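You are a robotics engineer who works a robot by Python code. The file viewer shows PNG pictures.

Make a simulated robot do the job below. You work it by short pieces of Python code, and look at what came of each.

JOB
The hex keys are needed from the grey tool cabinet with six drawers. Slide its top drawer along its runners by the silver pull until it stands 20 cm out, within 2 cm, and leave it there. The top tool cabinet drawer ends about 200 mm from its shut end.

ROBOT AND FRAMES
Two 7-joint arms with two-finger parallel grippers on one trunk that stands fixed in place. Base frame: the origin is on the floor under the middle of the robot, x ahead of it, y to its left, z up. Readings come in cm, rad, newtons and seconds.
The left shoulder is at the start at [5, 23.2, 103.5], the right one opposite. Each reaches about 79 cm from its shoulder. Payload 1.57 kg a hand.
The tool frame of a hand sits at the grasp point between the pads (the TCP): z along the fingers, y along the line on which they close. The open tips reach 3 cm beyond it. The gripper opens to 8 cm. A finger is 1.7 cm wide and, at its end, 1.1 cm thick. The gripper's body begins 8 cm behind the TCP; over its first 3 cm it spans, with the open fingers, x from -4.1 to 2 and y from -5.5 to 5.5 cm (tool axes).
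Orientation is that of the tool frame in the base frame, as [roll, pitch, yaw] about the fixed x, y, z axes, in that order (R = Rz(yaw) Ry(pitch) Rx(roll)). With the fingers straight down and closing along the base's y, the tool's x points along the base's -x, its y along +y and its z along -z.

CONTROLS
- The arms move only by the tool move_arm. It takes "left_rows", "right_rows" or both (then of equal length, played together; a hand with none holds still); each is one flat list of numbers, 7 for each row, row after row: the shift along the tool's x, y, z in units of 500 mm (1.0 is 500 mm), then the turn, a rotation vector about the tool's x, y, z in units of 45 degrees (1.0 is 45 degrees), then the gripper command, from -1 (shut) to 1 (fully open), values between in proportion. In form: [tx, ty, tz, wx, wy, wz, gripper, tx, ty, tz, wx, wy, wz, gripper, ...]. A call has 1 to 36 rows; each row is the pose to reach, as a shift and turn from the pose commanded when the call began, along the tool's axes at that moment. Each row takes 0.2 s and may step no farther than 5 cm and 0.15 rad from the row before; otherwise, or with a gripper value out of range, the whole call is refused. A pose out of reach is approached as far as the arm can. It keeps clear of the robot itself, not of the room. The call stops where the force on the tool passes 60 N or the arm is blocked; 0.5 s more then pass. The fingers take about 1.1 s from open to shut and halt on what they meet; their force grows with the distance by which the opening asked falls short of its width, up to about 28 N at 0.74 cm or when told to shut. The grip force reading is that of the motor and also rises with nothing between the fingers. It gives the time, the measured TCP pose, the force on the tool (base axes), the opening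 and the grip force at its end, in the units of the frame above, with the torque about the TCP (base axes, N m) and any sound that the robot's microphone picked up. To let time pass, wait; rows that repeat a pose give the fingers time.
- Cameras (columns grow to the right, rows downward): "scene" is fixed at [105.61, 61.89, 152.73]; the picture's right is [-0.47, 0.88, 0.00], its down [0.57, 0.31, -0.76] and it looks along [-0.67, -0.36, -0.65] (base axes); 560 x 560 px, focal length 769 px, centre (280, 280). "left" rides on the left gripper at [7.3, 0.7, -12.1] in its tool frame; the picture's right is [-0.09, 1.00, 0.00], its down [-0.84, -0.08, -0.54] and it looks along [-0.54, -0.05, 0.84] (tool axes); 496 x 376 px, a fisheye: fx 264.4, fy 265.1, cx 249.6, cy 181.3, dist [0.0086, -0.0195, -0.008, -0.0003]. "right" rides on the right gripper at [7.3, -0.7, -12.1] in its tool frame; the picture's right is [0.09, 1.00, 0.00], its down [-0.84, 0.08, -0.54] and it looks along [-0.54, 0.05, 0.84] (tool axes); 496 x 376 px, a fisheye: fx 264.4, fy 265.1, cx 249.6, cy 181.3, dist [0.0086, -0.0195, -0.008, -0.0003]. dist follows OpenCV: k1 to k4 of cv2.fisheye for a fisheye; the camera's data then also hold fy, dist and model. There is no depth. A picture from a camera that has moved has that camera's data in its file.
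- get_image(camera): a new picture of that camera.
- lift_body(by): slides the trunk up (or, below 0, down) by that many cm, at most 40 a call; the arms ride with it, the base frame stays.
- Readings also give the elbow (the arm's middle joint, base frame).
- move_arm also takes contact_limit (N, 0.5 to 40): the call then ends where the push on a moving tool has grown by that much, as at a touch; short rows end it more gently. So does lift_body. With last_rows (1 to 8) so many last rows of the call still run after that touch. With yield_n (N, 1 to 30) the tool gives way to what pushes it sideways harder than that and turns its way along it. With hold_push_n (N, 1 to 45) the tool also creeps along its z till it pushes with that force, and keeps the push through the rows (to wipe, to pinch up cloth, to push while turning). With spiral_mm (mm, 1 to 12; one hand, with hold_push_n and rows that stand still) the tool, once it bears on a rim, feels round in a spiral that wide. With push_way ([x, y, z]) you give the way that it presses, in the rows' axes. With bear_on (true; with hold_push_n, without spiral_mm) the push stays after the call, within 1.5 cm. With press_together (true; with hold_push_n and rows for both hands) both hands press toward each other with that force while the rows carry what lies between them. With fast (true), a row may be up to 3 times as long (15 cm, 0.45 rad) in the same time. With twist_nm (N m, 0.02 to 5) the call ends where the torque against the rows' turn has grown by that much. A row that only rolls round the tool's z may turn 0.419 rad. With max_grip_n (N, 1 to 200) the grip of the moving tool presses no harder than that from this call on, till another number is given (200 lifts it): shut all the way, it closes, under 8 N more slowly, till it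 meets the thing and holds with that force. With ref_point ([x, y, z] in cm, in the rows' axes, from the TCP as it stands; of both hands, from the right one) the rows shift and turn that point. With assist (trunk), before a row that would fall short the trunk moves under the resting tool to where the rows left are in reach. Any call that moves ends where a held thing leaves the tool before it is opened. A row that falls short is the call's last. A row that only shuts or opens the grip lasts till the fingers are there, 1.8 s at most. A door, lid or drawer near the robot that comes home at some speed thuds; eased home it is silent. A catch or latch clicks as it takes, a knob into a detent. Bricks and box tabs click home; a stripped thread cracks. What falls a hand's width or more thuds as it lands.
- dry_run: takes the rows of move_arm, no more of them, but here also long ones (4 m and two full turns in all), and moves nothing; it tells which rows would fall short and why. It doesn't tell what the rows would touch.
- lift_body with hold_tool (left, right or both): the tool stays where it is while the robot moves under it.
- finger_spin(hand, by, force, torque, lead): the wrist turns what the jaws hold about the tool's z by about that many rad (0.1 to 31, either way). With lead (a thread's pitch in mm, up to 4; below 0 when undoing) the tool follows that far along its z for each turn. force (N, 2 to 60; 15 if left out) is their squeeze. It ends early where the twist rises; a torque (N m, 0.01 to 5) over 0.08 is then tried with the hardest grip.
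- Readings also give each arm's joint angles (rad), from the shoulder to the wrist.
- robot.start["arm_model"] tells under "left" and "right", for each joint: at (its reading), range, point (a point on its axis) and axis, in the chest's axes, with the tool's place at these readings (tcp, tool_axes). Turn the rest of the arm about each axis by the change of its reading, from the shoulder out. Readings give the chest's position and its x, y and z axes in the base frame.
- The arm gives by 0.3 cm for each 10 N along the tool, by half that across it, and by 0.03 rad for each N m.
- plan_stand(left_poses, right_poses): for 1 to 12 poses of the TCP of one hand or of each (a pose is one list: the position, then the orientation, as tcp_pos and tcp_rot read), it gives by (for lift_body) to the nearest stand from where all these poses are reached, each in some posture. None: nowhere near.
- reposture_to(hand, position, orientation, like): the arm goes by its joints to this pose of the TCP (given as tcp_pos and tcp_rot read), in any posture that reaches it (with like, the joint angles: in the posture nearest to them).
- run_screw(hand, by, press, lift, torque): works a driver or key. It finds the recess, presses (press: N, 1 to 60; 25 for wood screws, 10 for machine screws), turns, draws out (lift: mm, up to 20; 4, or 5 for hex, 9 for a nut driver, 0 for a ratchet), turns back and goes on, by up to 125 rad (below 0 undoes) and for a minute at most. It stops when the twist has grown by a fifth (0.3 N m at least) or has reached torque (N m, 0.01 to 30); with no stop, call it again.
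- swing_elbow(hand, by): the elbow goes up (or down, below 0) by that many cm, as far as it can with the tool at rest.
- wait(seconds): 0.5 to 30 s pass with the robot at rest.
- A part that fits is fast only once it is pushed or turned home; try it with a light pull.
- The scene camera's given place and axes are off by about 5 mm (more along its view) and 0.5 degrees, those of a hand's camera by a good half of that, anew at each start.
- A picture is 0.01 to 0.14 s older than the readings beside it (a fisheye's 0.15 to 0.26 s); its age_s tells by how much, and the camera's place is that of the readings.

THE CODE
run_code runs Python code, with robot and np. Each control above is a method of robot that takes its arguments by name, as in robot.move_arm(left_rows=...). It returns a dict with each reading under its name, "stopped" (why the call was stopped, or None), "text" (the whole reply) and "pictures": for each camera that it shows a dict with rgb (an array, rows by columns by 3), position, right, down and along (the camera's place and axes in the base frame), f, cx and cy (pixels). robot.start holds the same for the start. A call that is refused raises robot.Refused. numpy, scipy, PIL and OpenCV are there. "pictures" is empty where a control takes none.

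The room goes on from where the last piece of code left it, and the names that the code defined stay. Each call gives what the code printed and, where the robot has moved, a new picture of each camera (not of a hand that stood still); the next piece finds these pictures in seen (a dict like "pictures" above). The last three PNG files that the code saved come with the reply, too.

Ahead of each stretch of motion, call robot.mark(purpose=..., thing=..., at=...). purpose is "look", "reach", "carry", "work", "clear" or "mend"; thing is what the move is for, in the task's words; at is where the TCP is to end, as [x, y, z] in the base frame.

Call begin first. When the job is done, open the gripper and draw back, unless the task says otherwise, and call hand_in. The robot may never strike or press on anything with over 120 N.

Request:
begin()

```text
The code runs in /workdir/runs/start0.
time: 0.0
left_tcp_pos: [36.52, 45.04, 110.71]
left_tcp_rot: [3.141, 0.002, -3.141]
left_wrist_force: [0.0, -0.2, -0.7]
left_wrist_torque: [-0.05, 0.01, -0.01]
left_grip_width: 8.01
left_gripper_force: 0.0
left_joint angles: [-0.161, 2.234, 0.442, 1.354, 2.194, -1.89, 0.093]
left_elbow: [9.81, 45.96, 121.93]
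right_tcp_pos: [40.93, 3.52, 108.71]
right_tcp_rot: [-3.142, -0.001, -3.141]
right_wrist_force: [0.4, -0.7, -0.2]
right_wrist_torque: [-0.01, 0.04, 0.0]
right_grip_width: 7.96
right_gripper_force: 0.0
right_joint angles: [2.026, -0.04, -1.274, 1.075, -1.269, 2.011, -1.89]
right_elbow: [31.32, -19.96, 116.89]
trunk travel left (down, up): [-20.4, 23.9]
chest position: [-0.09, 0.02, 103.57]
chest axes: [[1.0, 0.0, 0.0], [0.0, 1.0, 0.0], [0.0, 0.0, 1.0]]
at 0 s; pictures: scene, right, left
```

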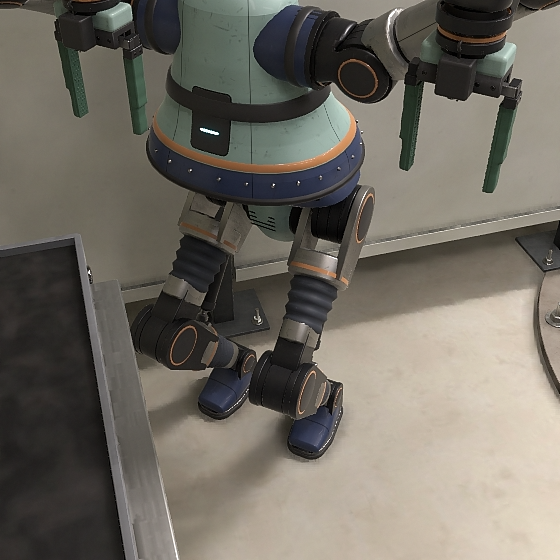

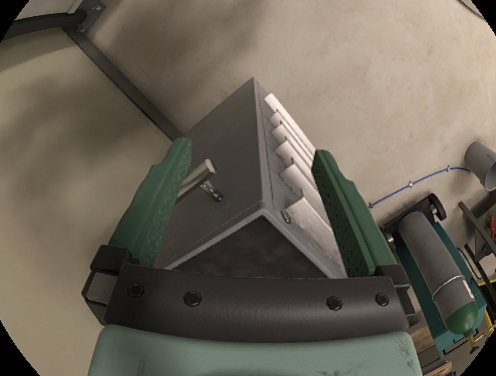

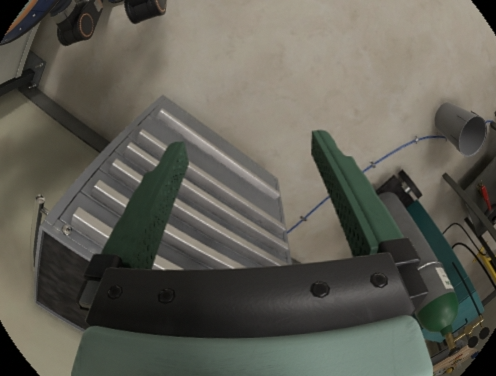

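```python
from PIL import Image
import cv2
P=robot.start["pictures"]
for k,p in P.items():
    print(k,{a:(np.round(b,4).tolist() if not isinstance(b,(str,type(None))) else b) for a,b in p.items() if a!='rgb'})
    im=Image.fromarray(p['rgb']); im.resize((im.width*3,im.height*3),Image.LANCZOS).save(f'{k}0.png')
print(robot.start.keys())
print(robot.start['arm_model'])
```

```text
scene {'position': [105.61, 61.89, 152.73], 'right': [-0.4721, 0.8815, 0.0], 'down': [0.5708, 0.3057, -0.7621], 'along': [-0.6718, -0.3598, -0.6475], 'f': 769.3, 'cx': 280.0, 'cy': 280.0, 'age_s': 0.033}
right {'position': [33.79, 2.7, 120.62], 'right': [-0.0928, 0.9957, -0.0007], 'down': [0.8365, 0.0782, 0.5422], 'along': [0.54, 0.0498, -0.8402], 'f': 264.4, 'cx': 249.6, 'cy': 181.3, 'fy': 265.1, 'dist': [0.0086, -0.0195, -0.008, -0.0003], 'model': 'fisheye', 'age_s': 0.182}
left {'position': [29.17, 45.39, 122.9], 'right': [0.0916, 0.9958, 0.0006], 'down': [0.8367, -0.0773, 0.5421], 'along': [0.5399, -0.0491, -0.8403], 'f': 264.4, 'cx': 249.6, 'cy': 181.3, 'fy': 265.1, 'dist': [0.0086, -0.0195, -0.008, -0.0003], 'model': 'fisheye', 'age_s': 0.204}
dict_keys(['stopped', 'text', 'time', 'left_tcp_pos', 'left_tcp_rot', 'left_wrist_force', 'left_wrist_torque', 'left_grip_width', 'left_gripper_force', 'left_joint angles', 'left_elbow', 'right_tcp_pos', 'right_tcp_rot', 'right_wrist_force', 'right_wrist_torque', 'right_grip_width', 'right_gripper_force', 'right_joint angles', 'right_elbow', 'trunk travel left (down, up)', 'chest position', 'chest axes', 'pictures', 'arm_model'])
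{'left': {'at': [-0.16057, 2.23489, 0.44209, 1.35403, 2.19353, -1.89054, 0.09303], 'range': [[-1.15192, 2.96706], [-0.40143, 2.56563], [-2.56563, 2.56563], [0.03491, 2.51327], [-2.86234, 2.86234], [-2.00713, 2.00713], [-3.00197, 3.00197]], 'point': [[5.0, 16.77, 0.0], [5.0, 23.21, 0.0], [5.87, 30.17, 5.38], [9.8, 45.87, 18.29], [18.2, 46.72, 22.27], [36.52, 45.01, 28.36], [36.52, 45.01, 22.86]], 'axis': [[0.0, -1.0, 0.0], [0.9871, 0.0, -0.16], [-0.0986, -0.7875, -0.6084], [0.3084, 0.5571, -0.7711], [-0.9452, 0.0881, -0.3144], [-0.0928, -0.9957, 0.0], [0.0, 0.0, 1.0]], 'slides': [False, False, False, False, False, False, False], 'tcp': [36.52, 45.01, 7.36], 'tool_axes': [[-1.0, 0.0, 0.0], [0.0, 1.0, 0.0], [0.0, 0.0, -1.0]]}, 'right': {'at': [2.02633, -0.04014, -1.27426, 1.07442, -1.26833, 2.00992, -1.88984], 'range': [[-1.15192, 2.96706], [-0.40143, 2.56563], [-2.56563, 2.56563], [0.03491, 2.51327], [-2.86234, 2.86234], [-2.00713, 2.00713], [-3.00197, 3.00197]], 'point': [[5.0, -16.77, 0.0], [5.0, -23.21, 0.0], [12.93, -22.85, 3.88], [31.1, -20.12, 13.44], [35.42, -13.12, 17.85], [40.93, 3.54, 26.1], [40.93, 3.54, 20.6]], 'axis': [[0.0, -1.0, 0.0], [0.4399, 0.0, -0.898], [0.8973, 0.0401, 0.4396], [-0.4102, -0.292, 0.864], [0.284, 0.8594, 0.4253], [-0.9495, 0.3138, 0.0], [0.0, 0.0001, -1.0]], 'slides': [False, False, False, False, False, False, False], 'tcp': [40.93, 3.54, 5.1], 'tool_axes': [[-1.0, 0.0001, 0.0], [0.0001, 1.0, 0.0001], [0.0, 0.0001, -1.0]]}}
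at 0 s; pictures: scene0.png, right0.png, left0.png
```

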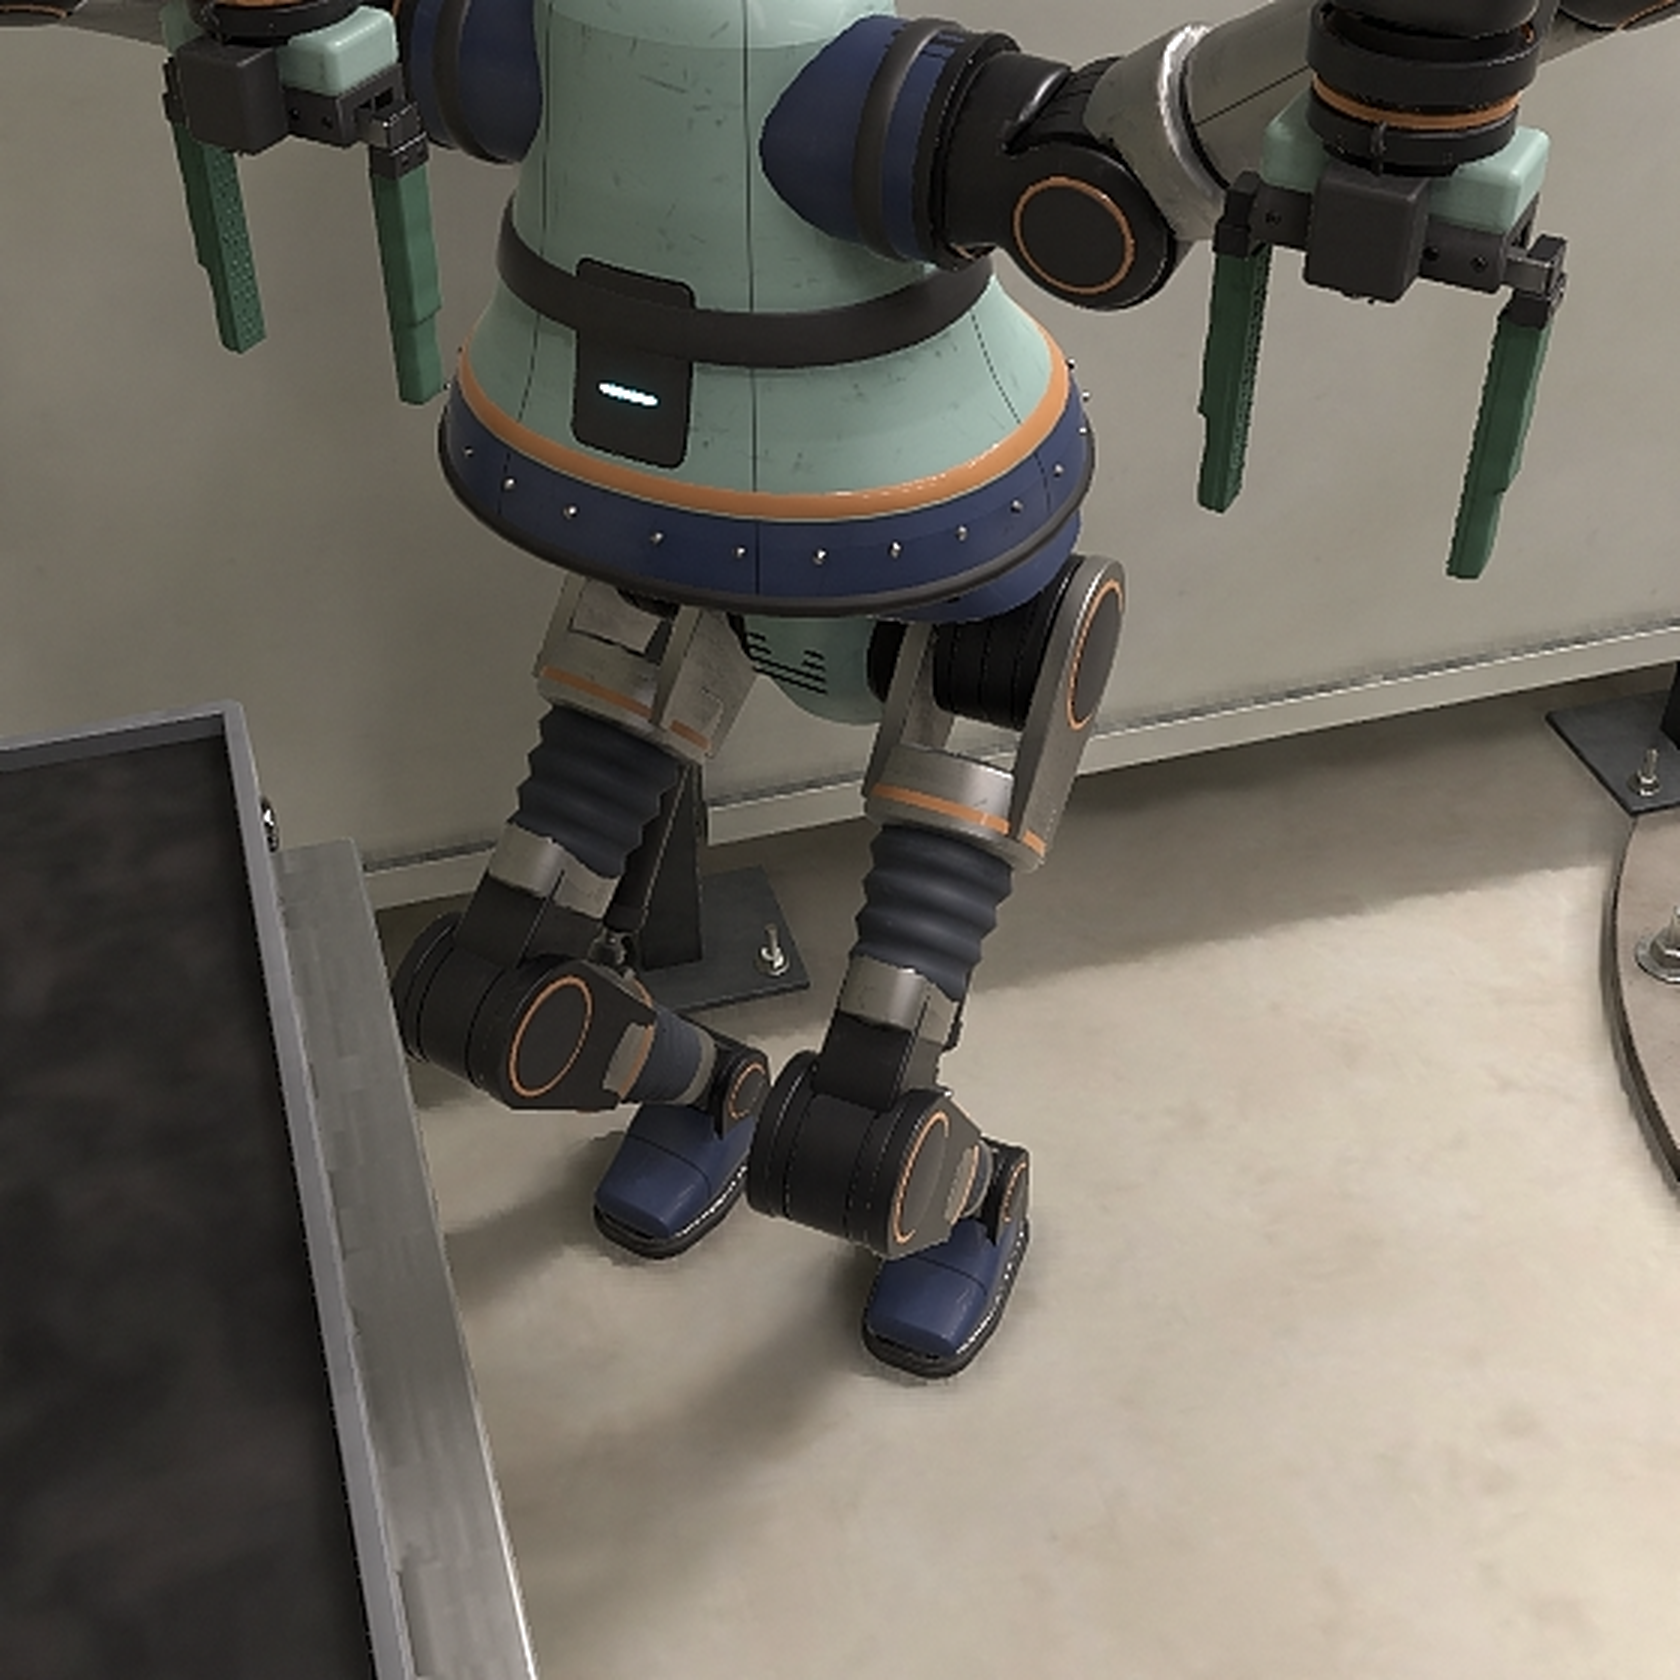

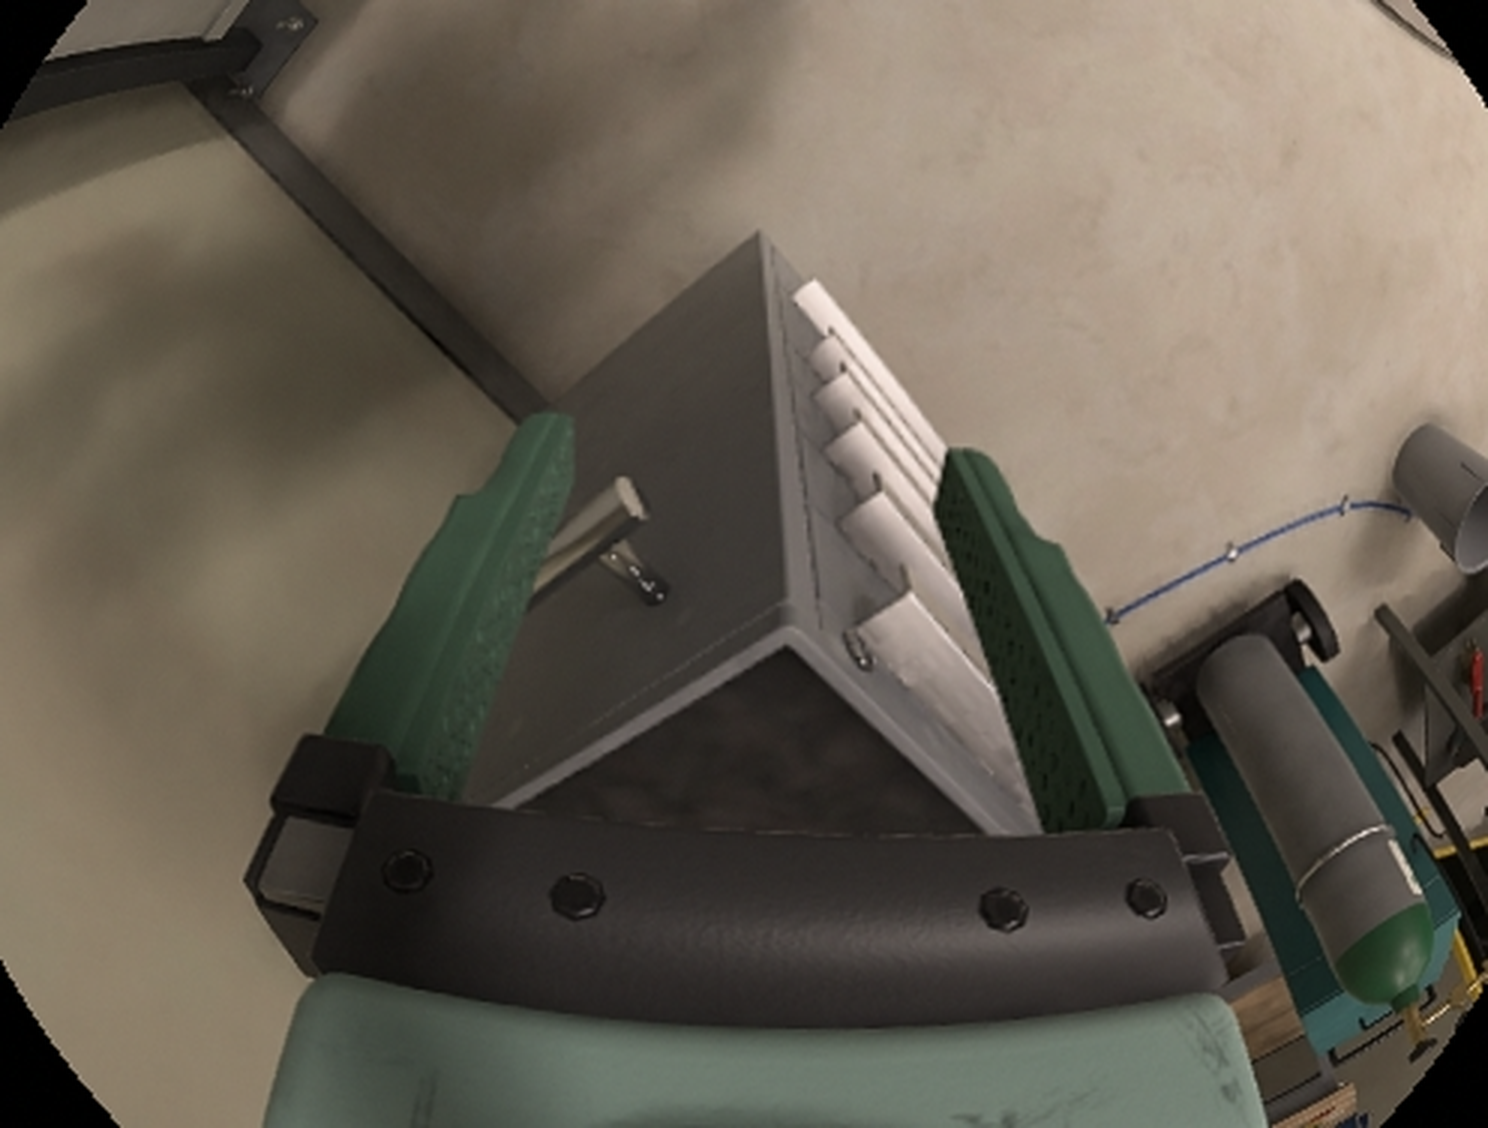

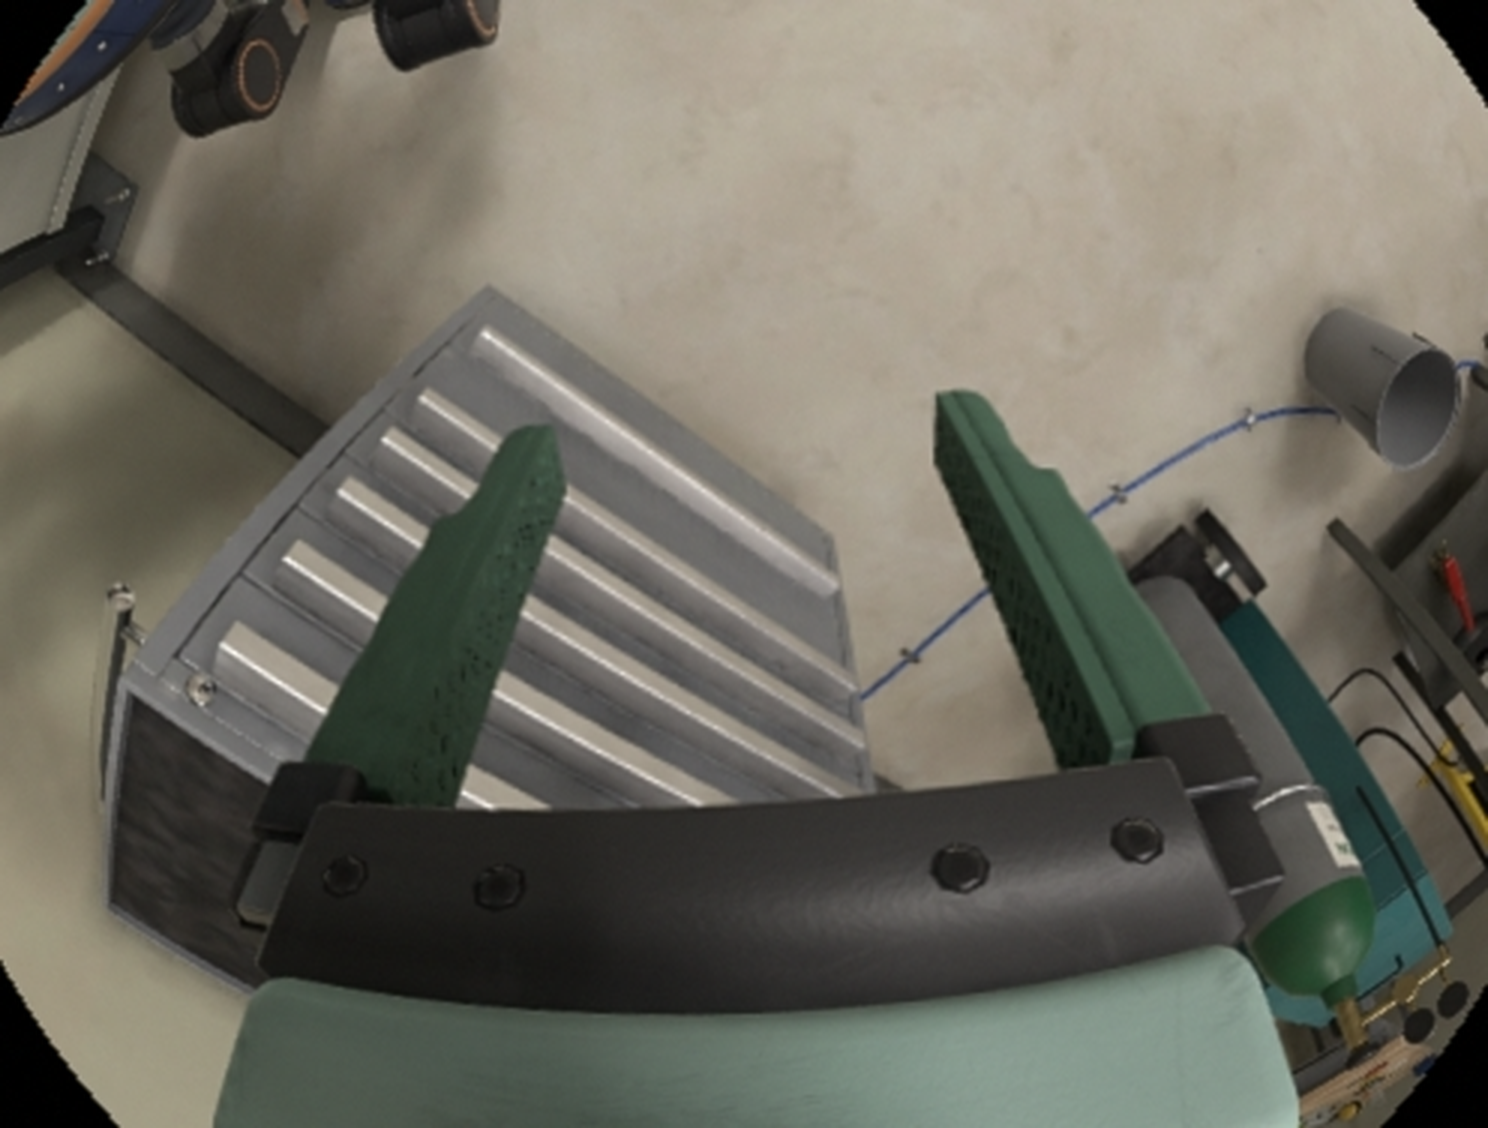

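```python
from PIL import ImageDraw
def crop(p,box,s,name,grid=10):
    im=Image.fromarray(p['rgb']).crop(box); im=im.resize((im.width*s,im.height*s),Image.BICUBIC)
    d=ImageDraw.Draw(im)
    for u in range((box[0]//grid+1)*grid,box[2],grid):
        x=(u-box[0]+0.5)*s; d.line([x,0,x,8],fill='yellow'); d.text((x+2,8),str(u),fill='yellow')
    for v in range((box[1]//grid+1)*grid,box[3],grid):
        y=(v-box[1]+0.5)*s; d.line([0,y,8,y],fill='yellow'); d.text((10,y-5),str(v),fill='yellow')
    im.save(name); return im
def ray(p,u,v):
    f=p['f'];fy=p.get('fy',f)
    x=(u-p['cx'])/f;y=(v-p['cy'])/fy
    if p.get('model')=='fisheye':
        td=np.hypot(x,y);k=p['dist'];t=td
        for _ in range(30):
            t=t-(t*(1+k[0]*t**2+k[1]*t**4+k[2]*t**6+k[3]*t**8)-td)/(1+3*k[0]*t**2+5*k[1]*t**4+7*k[2]*t**6+9*k[3]*t**8)
        d=np.array([np.sin(t)*x/td,np.sin(t)*y/td,np.cos(t)])
    else: d=np.array([x,y,1.]);d/=np.linalg.norm(d)
    w=d[0]*np.array(p['right'])+d[1]*np.array(p['down'])+d[2]*np.array(p['along'])
    return np.array(p['position'],float),w/np.linalg.norm(w)
def proj(p,X):
    d=np.array(X,float)-np.array(p['position'])
    x,y,z=d@np.array(p['right']),d@np.array(p['down']),d@np.array(p['along'])
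    f=p['f'];fy=p.get('fy',f)
    if p.get('model')=='fisheye':
        r=np.hypot(x,y);t=np.arctan2(r,z);k=p['dist'];td=t*(1+k[0]*t**2+k[1]*t**4+k[2]*t**6+k[3]*t**8)
        return np.array([p['cx']+f*td*x/r,p['cy']+fy*td*y/r])
    return np.array([p['cx']+f*x/z,p['cy']+fy*y/z])
def tri(obs):
    A=np.zeros((3,3));b=np.zeros(3)
    for p,u,v in obs:
        o,d=ray(p,u,v);M=np.eye(3)-np.outer(d,d);A+=M;b+=M@o
    X=np.linalg.solve(A,b)
    return X,[np.round(proj(p,X)-[u,v],1).tolist() for p,u,v in obs]
crop(P['scene'],(40,215,160,335),10,'a.png')
crop(P['right'],(240,150,360,290),9,'b.png')
crop(P['left'],(20,160,140,290),9,'c.png')
```

```text
at 0 s; pictures: a.png, b.png, c.png
```

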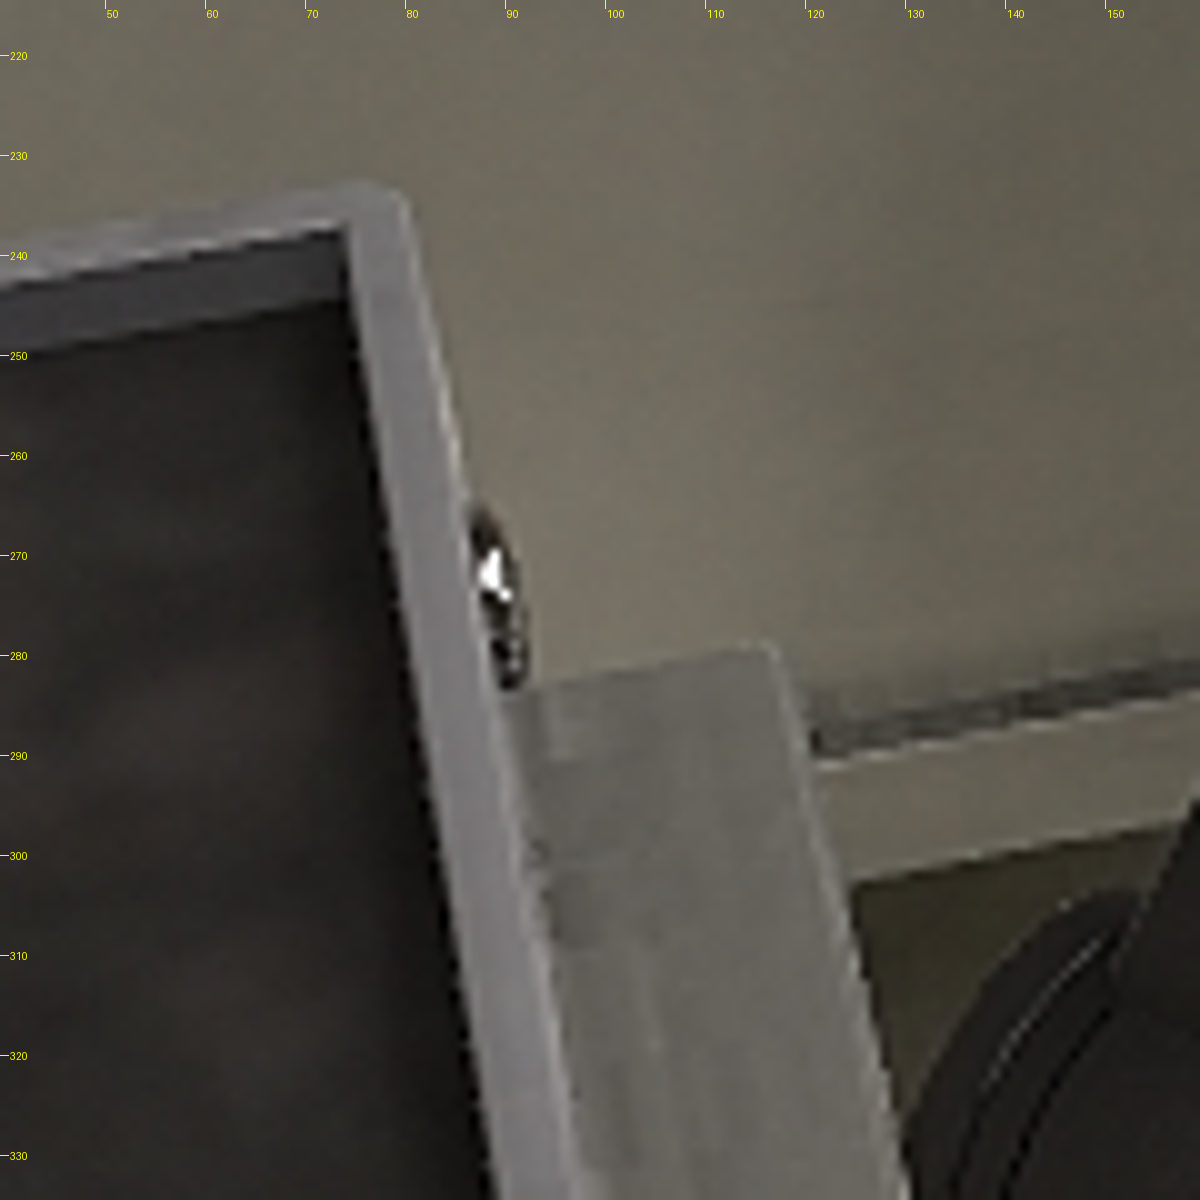

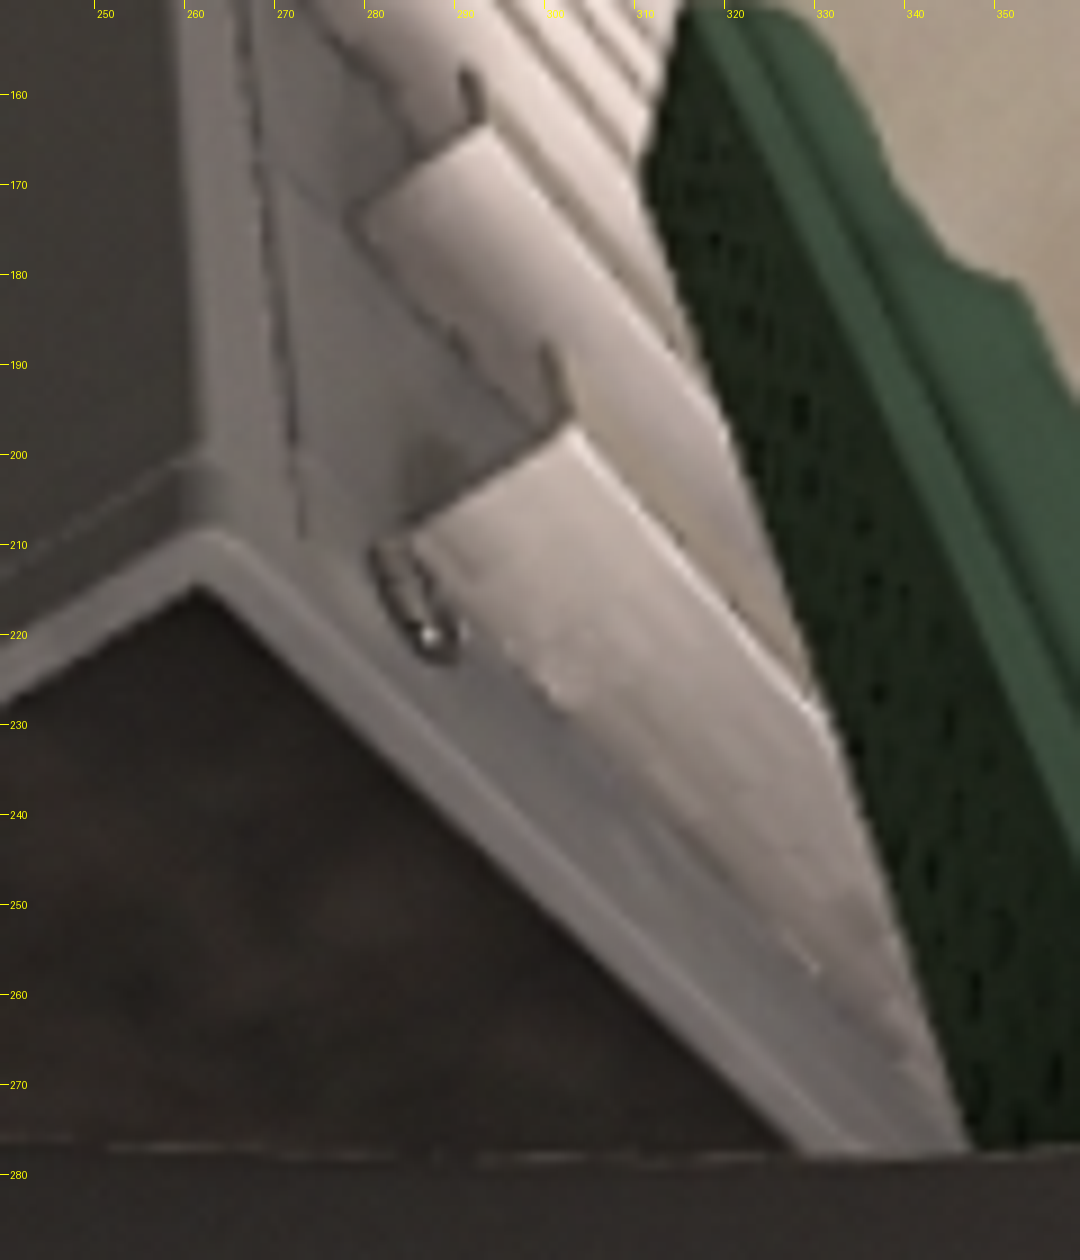

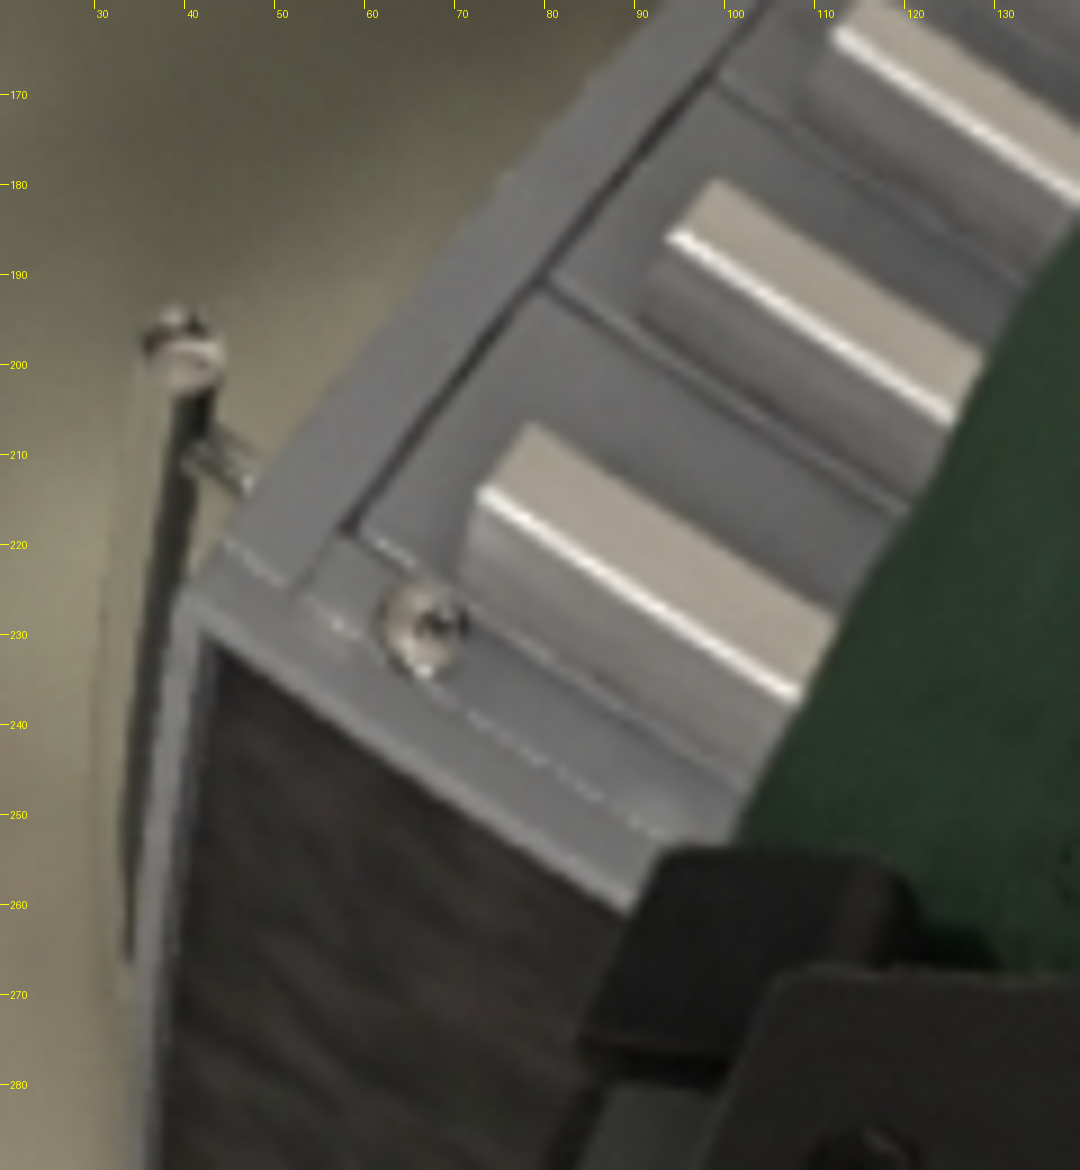

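```python
S,R_,L_=P['scene'],P['right'],P['left']
pts={
'rim_in':[(S,74.2,237.2),(R_,261.5,214.3),(L_,42,229.5)],
'rim_out':[(S,79.8,232.3),(R_,262.8,207.8),(L_,39.5,225.5)],
'pull_top_front':[(S,117,278.5),(R_,303.3,196.8),(L_,72.5,214)],
'pull_lip_bot':[(R_,301,187.3),(L_,78,206.3)],
'pull_root':[(R_,285,208.8),(L_,70,225)],
'lock':[(S,90,274),(R_,286.5,216),(L_,67,229)],
'p2_top':[(R_,294,163.3),(L_,93.5,185.5)],
'p2_lip':[(R_,291.8,156.7),(L_,99,179.3)],
'p2_root':[(R_,278.5,173.5),(L_,90.5,194)],
'bot corner':[(R_,759/3-.33,231/3-.33),(L_,489/3-.33,286/3-.33)],
'drawer corner':[(R_,273.3,209.5),(L_,58,218)],
}
X={}
for k,o in pts.items():
    X[k],e=tri(o);print(k,X[k].round(2),e)
def onz(p,u,v,z):
    o,d=ray(p,u,v);return o+d*(z-o[2])/d[2]
z=X['pull_top_front'][2]
for u,v in [(117,278.5),(130,334),(178.7,559)]:print(onz(S,u,v,z).round(2))
for u,v in [(72.5,214),(108,236.5),(156,265)]:print(onz(L_,u,v,z).round(2))
for u,v in [(303.3,196.8),(331,228.5)]:print(onz(R_,u,v,z).round(2))
crop(S,(80,400,240,560),7,'a.png')
crop(L_,(130,90,310,290),6,'c.png')
```

```text
rim_in [52.79  5.85 97.26] [[0.3, 0.7], [0.2, -2.5], [-0.3, 1.7]]
rim_out [51.79  5.88 97.32] [[0.2, 0.9], [0.4, -2.5], [-0.4, 1.7]]
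pull_top_front [52.79 11.48 93.07] [[0.4, 0.7], [0.2, -2.8], [-0.3, 2.2]]
pull_lip_bot [52.83 11.55 90.75] [[0.1, -2.9], [0.3, 2.1]]
pull_root [55.15  9.43 93.06] [[0.1, -1.6], [0.1, 1.2]]
lock [55.    9.48 94.56] [[0.4, 1.1], [0.4, -2.5], [-0.6, 1.9]]
p2_top [52.83 11.56 83.91] [[0.1, -2.7], [0.3, 2.1]]
p2_lip [52.96 11.57 81.39] [[0.1, -2.6], [0.3, 2.1]]
p2_root [55.09  9.42 83.57] [[0.1, -2.9], [0.3, 2.3]]
bot corner [52.44  5.62 13.48] [[0.1, -1.2], [0.3, 1.2]]
drawer corner [53.72  7.63 93.93] [[0.5, -7.8], [0.3, 5.3]]
[52.7  11.36 93.07]
[59.68 18.47 93.07]
[79.61 38.32 93.07]
[52.29 11.87 93.07]
[57.64 17.47 93.07]
[65.15 24.6  93.07]
[53.24 11.55 93.07]
[58.58 17.01 93.07]
at 0 s; pictures: a.png, c.png
```

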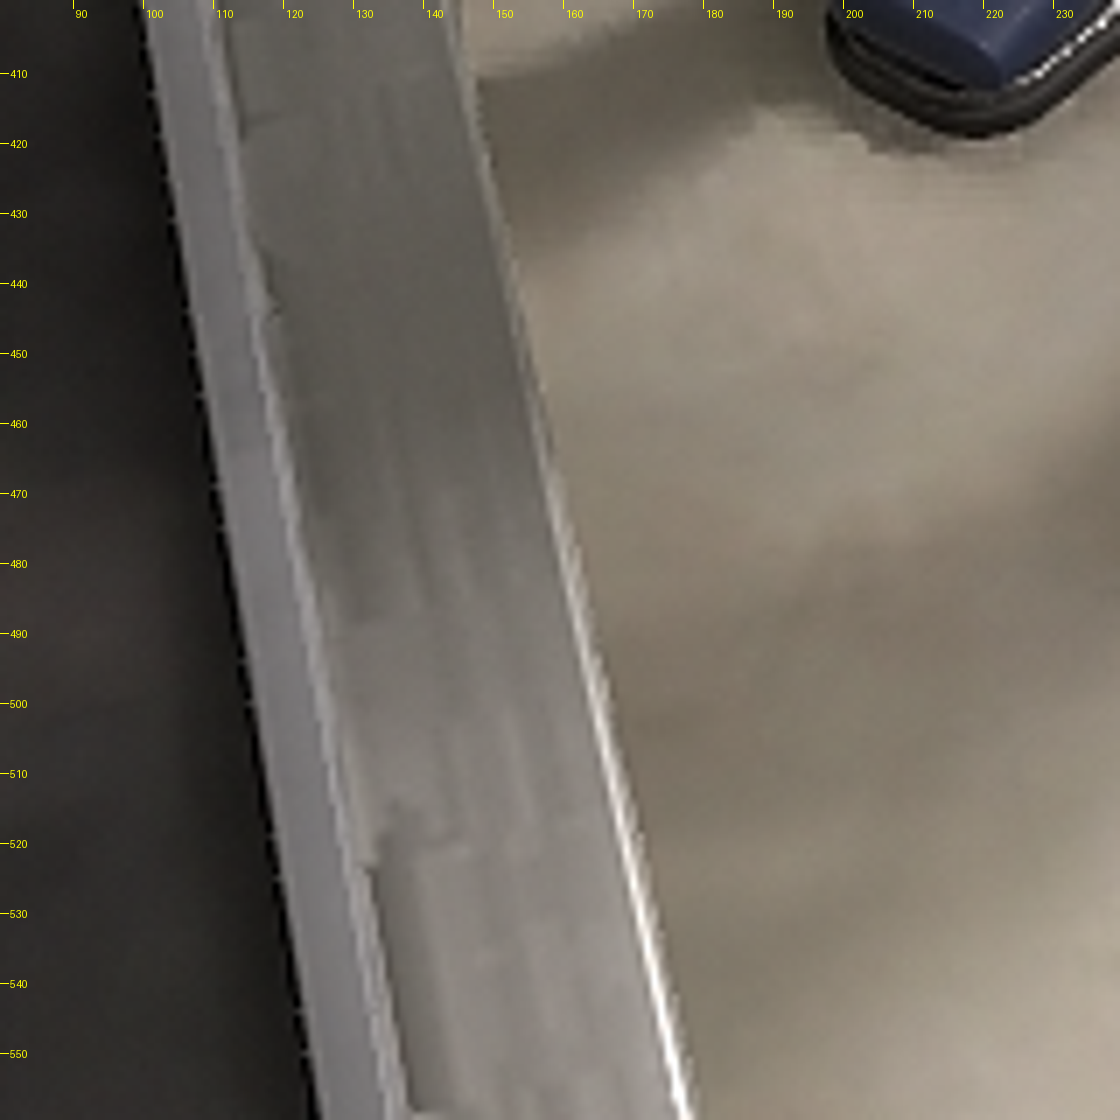

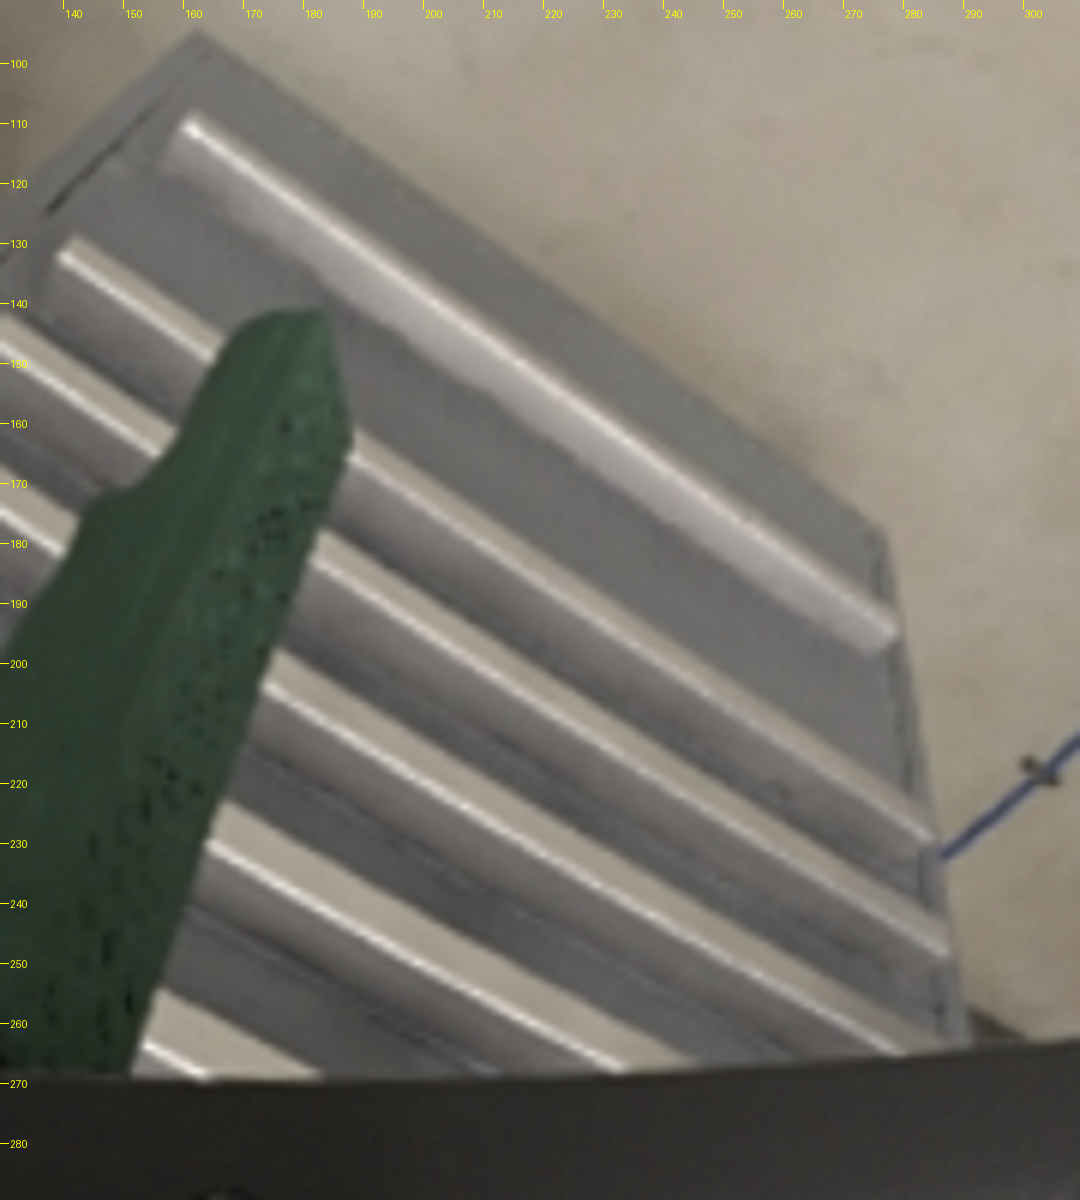

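```python
from scipy.spatial.transform import Rotation as Rot, Slerp
a=np.array([1,1,0])/2**.5; n=np.array([-1,1,0])/2**.5; E=X['pull_top_front'].copy()
def onplane(p,u,v,Q,nn):
    o,d=ray(p,u,v);return o+d*((Q-o)@nn)/(d@nn)
for u,v in [(160,110),(279,195),(139.5,131.5),(286,230),(287.5,249)]:
    Q=onplane(L_,u,v,E,n);print(Q.round(1),((Q-E)@a).round(1))
def Rm(r): return Rot.from_euler('xyz',r).as_matrix()
def row(p0,R0,p,R,g):
    return list(R0.T@(np.array(p)-p0)/50)+list(Rot.from_matrix(R0.T@R).as_rotvec()/(np.pi/4))+[g]
p0=np.array(robot.start['left_tcp_pos']);R0=Rm(robot.start['left_tcp_rot'])
Rg=np.column_stack([-a,[0,0,-1],-n]);print(np.linalg.det(Rg),Rot.from_matrix(R0.T@Rg).magnitude())
for s in (18,22,25,28):
    G=E+a*s+n*0.6;G[2]=91.9
    rows=[]
    for q in (G+n*8,G,G+n*10,G+n*20,G+n*29): rows+=row(p0,R0,q,Rg,0.3)
    print(s,G.round(1),robot.dry_run(left_rows=[float(x) for x in rows])['text'])
```

```text
[52.7 11.3 35.2] -0.2
[92.9 51.6 35.7] 56.8
[52.6 11.3 55.4] -0.2
[93.6 52.3 55.8] 57.7
[93.1 51.8 65.2] 57.0
0.9999999999999999 1.7173576003290618
18 [65.1 24.6 91.9] left hand would fall short: row 1, 2, 3, 4, 5 (row 1: joint 1, 5 at its end (1 is at the shoulder); short by 7.5 cm and 0.384 rad; another posture of the arm reaches the last pose; with assist the robot looks for a place from which the rows are in reach)
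22 [67.9 27.5 91.9] left hand would fall short: row 1, 2, 3, 4, 5 (row 1: joint 1, 5 at its end (1 is at the shoulder); short by 8.7 cm and 0.419 rad; another posture of the arm reaches the last pose; with assist the robot looks for a place from which the rows are in reach)
25 [70.  29.6 91.9] left hand would fall short: row 1, 2, 3, 4, 5 (row 1: joint 1, 5 at its end (1 is at the shoulder); short by 9.8 cm and 0.489 rad; another posture of the arm reaches the last pose; with assist the robot looks for a place from which the rows are in reach)
28 [72.2 31.7 91.9] left hand would fall short: row 1, 2, 3, 4, 5 (row 1: joint 1, 5 at its end (1 is at the shoulder); short by 11.1 cm and 0.541 rad; another posture of the arm reaches the last pose; with assist the robot looks for a place from which the rows are in reach)
at 0 s; pictures: scene
```

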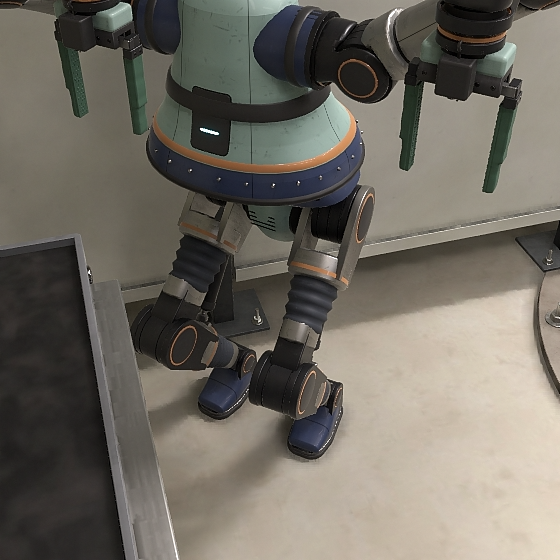

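```python
from scipy.optimize import least_squares
AM=robot.start['arm_model']['left'];chest=np.array(robot.start['chest position'])
lo,hi=np.array(AM['range']).T
def fk(q,ch=None,full=False):
    ch=chest if ch is None else ch
    Rr=np.eye(3);t=np.zeros(3);pp=[]
    for i in range(7):
        ax=np.array(AM['axis'][i]);ax=ax/np.linalg.norm(ax);pt=np.array(AM['point'][i])
        pp.append(Rr@pt+t+ch)
        Ri=Rot.from_rotvec(ax*(q[i]-AM['at'][i])).as_matrix()
        t=Rr@(pt-Ri@pt)+t;Rr=Rr@Ri
    p=Rr@np.array(AM['tcp'])+t+ch;Rt=Rr@np.array(AM['tool_axes']).T
    return (p,Rt,pp) if full else (p,Rt)
def ik(p,R,q0,ch=None,w=0.02):
    def f(q):
        pp,RR=fk(q,ch);return np.r_[(pp-p),30*Rot.from_matrix(R.T@RR).as_rotvec(),w*(q-q0)]
    r=least_squares(f,np.clip(q0,lo+.06,hi-.06),bounds=(lo+.05,hi-.05),max_nfev=80)
    return r.x,np.linalg.norm(r.fun[:6])
q0=np.array(robot.start['left_joint angles']);print(fk(q0))
rng=np.random.default_rng(0)
Rg2=np.column_stack([a,[0,0,1],-n])
s=23
G=E+a*s+n*0.6;G[2]=91.9
for nm,RR in (('Rg',Rg),('Rg2',Rg2)):
    sol=[]
    for k in range(25):
        qi=q0 if k==0 else rng.uniform(lo,hi)
        q,e=ik(G+n*8,RR,qi)
        if e<0.1: sol.append((np.abs(q-q0).max(),q))
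    sol.sort(key=lambda x:x[0])
    print(nm)
    for d,q in sol: print(round(d,2),q.round(2),fk(q,full=True)[2][3].round(0))
```

```text
(array([ 36.44000016,  45.03273972, 110.89571275]), array([[-9.99999999e-01, -4.31379959e-05,  1.22336260e-05],
       [-4.31547550e-05,  9.99999056e-01, -1.37323917e-03],
       [-1.21743757e-05, -1.37323970e-03, -9.99999057e-01]]))
Rg
1.37 [ 0.76  0.86 -0.49  1.1   2.44 -0.86  0.13] [20. 45. 90.]
1.63 [ 0.67  0.61  0.01  1.1   1.9  -1.09  0.31] [22. 40. 86.]
1.64 [ 0.67  0.59  0.03  1.1   1.87 -1.1   0.31] [22. 40. 86.]
1.8 [ 0.7   0.44  0.28  1.1   1.6  -1.26  0.34] [23. 36. 85.]
1.98 [ 0.8   0.25  0.6   1.1   1.27 -1.47  0.31] [26. 32. 85.]
2.71 [ 1.65  0.08  2.18  1.1  -0.52 -1.81 -0.51] [ 34.  27. 105.]
2.77 [ 1.67  1.   -2.2   1.1   0.75  0.88  2.52] [ 22.  47. 104.]
2.96 [ 1.81  0.91 -2.52  1.1   1.    0.97  2.43] [ 24.  46. 106.]
3.1 [ 1.81  0.24  2.52  1.1  -0.91 -1.67 -0.68] [ 33.  31. 109.]
3.26 [ 0.68  0.7  -0.15  1.1  -1.07  1.   -2.88] [21. 42. 87.]
3.4 [ 0.67  0.63 -0.03  1.1  -1.2   1.06 -2.84] [21. 41. 86.]
3.44 [ 0.67  0.61  0.01  1.1  -1.24  1.08 -2.83] [22. 40. 86.]
3.56 [1.81 0.24 2.52 1.1  2.23 1.67 2.46] [ 33.  31. 109.]
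3.56 [1.81 0.24 2.52 1.1  2.23 1.67 2.46] [ 33.  31. 109.]
3.81 [ 0.72  0.4   0.35  1.1  -1.61  1.31 -2.8 ] [24. 35. 85.]
3.88 [ 0.73  0.36  0.42  1.1  -1.68  1.35 -2.8 ] [25. 34. 85.]
4.48 [ 0.97  0.08  0.98  1.1  -2.29  1.69 -2.95] [30. 27. 88.]
4.71 [ 1.58  1.02 -2.05  1.1  -2.51 -0.84 -0.56] [ 22.  47. 103.]
4.91 [ 1.43  1.05 -1.78  1.1  -2.72 -0.8  -0.46] [ 21.  48. 101.]
5.01 [ 1.36  1.06 -1.65  1.1  -2.81 -0.79 -0.41] [ 21.  48. 100.]
Rg2
2.65 [ 1.12  1.04 -1.25  1.1   0.01  0.76 -0.24] [20. 48. 97.]
2.66 [ 1.04  1.03 -1.12  1.1  -0.1   0.77 -0.18] [20. 47. 96.]
2.68 [ 1.37  1.06 -1.67  1.1   0.34  0.79 -0.42] [ 21.  48. 100.]
2.75 [ 1.63  1.01 -2.13  1.1   0.69  0.86 -0.59] [ 22.  47. 103.]
2.8 [ 1.41 -0.01  1.75  1.1  -0.02 -1.88  2.9 ] [34. 25. 99.]
2.89 [ 0.73  0.37  0.4   1.1   1.47 -1.34 -2.8 ] [24. 35. 85.]
2.94 [ 0.68  0.65 -0.07  1.1   1.98 -1.04 -2.85] [21. 41. 87.]
3.56 [ 1.81  0.24  2.52  1.1   2.23  1.67 -0.68] [ 33.  31. 109.]
3.56 [ 1.81  0.24  2.52  1.1   2.23  1.67 -0.68] [ 33.  31. 109.]
4.22 [ 0.86  0.18  0.74  1.1  -2.03  1.56  0.28] [28. 30. 86.]
4.69 [ 1.08  0.02  1.17  1.1  -2.5   1.77  0.1 ] [31. 26. 90.]
4.7 [ 1.59  1.02 -2.06  1.1  -2.5  -0.84  2.57] [ 22.  47. 103.]
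4.99 [ 1.37  1.06 -1.68  1.1  -2.79 -0.79  2.72] [ 21.  48. 100.]
at 0 s; pictures: none, as the robot has not moved
```

```python
s=23
G=E+a*s+n*0.6;G[2]=91.9
Pre=G+n*8
qp,e=ik(Pre,Rg,np.array([0.67,0.61,0.01,1.1,1.9,-1.09,0.31]));print(qp.round(3),e)
for t in np.linspace(0,1,11):
    q=q0+(qp-q0)*t;p,Rt,pp=fk(q,full=True);tip=p+3*Rt[:,2]
    print(round(t,1),p.round(1),'tip from pull',((tip-E)@n).round(1),'elbow',pp[3].round(0))
q=qp
for d in (8,4,0,5,10,15,20,25,30):
    q,e=ik(G+n*d,Rg,q);print(d,q.round(2),round(e,3),fk(q,full=True)[2][3].round(0))
rg=Rot.from_matrix(Rg).as_euler('xyz');print(rg)
print(robot.plan_stand(left_poses=[[float(x) for x in list(G+n*d)+list(rg)] for d in (8,0,10,20,29)])['text'])
```

```text
[ 0.674  0.608  0.01   1.101  1.898 -1.086  0.309] 8.924247375138038e-08
0.0 [ 36.4  45.  110.9] tip from pull 35.3 elbow [ 10.  46. 122.]
0.1 [ 37.   48.4 109.1] tip from pull 36.7 elbow [  8.  49. 118.]
0.2 [ 37.9  51.2 106.8] tip from pull 37.4 elbow [  7.  51. 114.]
0.3 [ 39.3  53.1 103.9] tip from pull 37.3 elbow [  6.  52. 109.]
0.4 [ 41.3  54.  100.9] tip from pull 36.1 elbow [  7.  53. 105.]
0.5 [44.  53.8 97.8] tip from pull 33.7 elbow [  8.  52. 100.]
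0.6 [47.3 52.3 95. ] tip from pull 30.2 elbow [10. 51. 96.]
0.7 [51.  49.6 92.8] tip from pull 25.4 elbow [12. 50. 92.]
0.8 [55.1 45.5 91.4] tip from pull 19.5 elbow [15. 47. 89.]
0.9 [59.2 40.3 91. ] tip from pull 12.8 elbow [18. 44. 87.]
1.0 [63.  33.8 91.9] tip from pull 5.6 elbow [22. 40. 86.]
8 [ 0.67  0.61  0.01  1.1   1.9  -1.09  0.31] 0.0 [22. 40. 86.]
4 [ 0.77  0.54 -0.05  1.01  1.85 -1.05  0.29] 0.0 [24. 38. 87.]
0 [ 0.86  0.46 -0.1   0.89  1.82 -1.02  0.24] 0.0 [26. 36. 88.]
5 [ 0.74  0.55 -0.03  1.04  1.86 -1.06  0.29] 0.0 [23. 39. 86.]
10 [ 0.63  0.64  0.05  1.13  1.92 -1.11  0.32] 0.0 [20. 41. 86.]
15 [ 0.52  0.71  0.15  1.19  1.98 -1.17  0.32] 0.0 [18. 43. 85.]
20 [ 0.42  0.77  0.25  1.21  2.04 -1.25  0.31] 0.0 [15. 44. 85.]
25 [ 0.32  0.83  0.37  1.2   2.1  -1.34  0.28] 0.0 [13. 45. 86.]
30 [ 0.24  0.88  0.48  1.15  2.15 -1.44  0.26] 0.0 [11. 46. 86.]
[-1.57079633  0.         -2.35619449]
by: -10.0
at 0 s; pictures: scene
```

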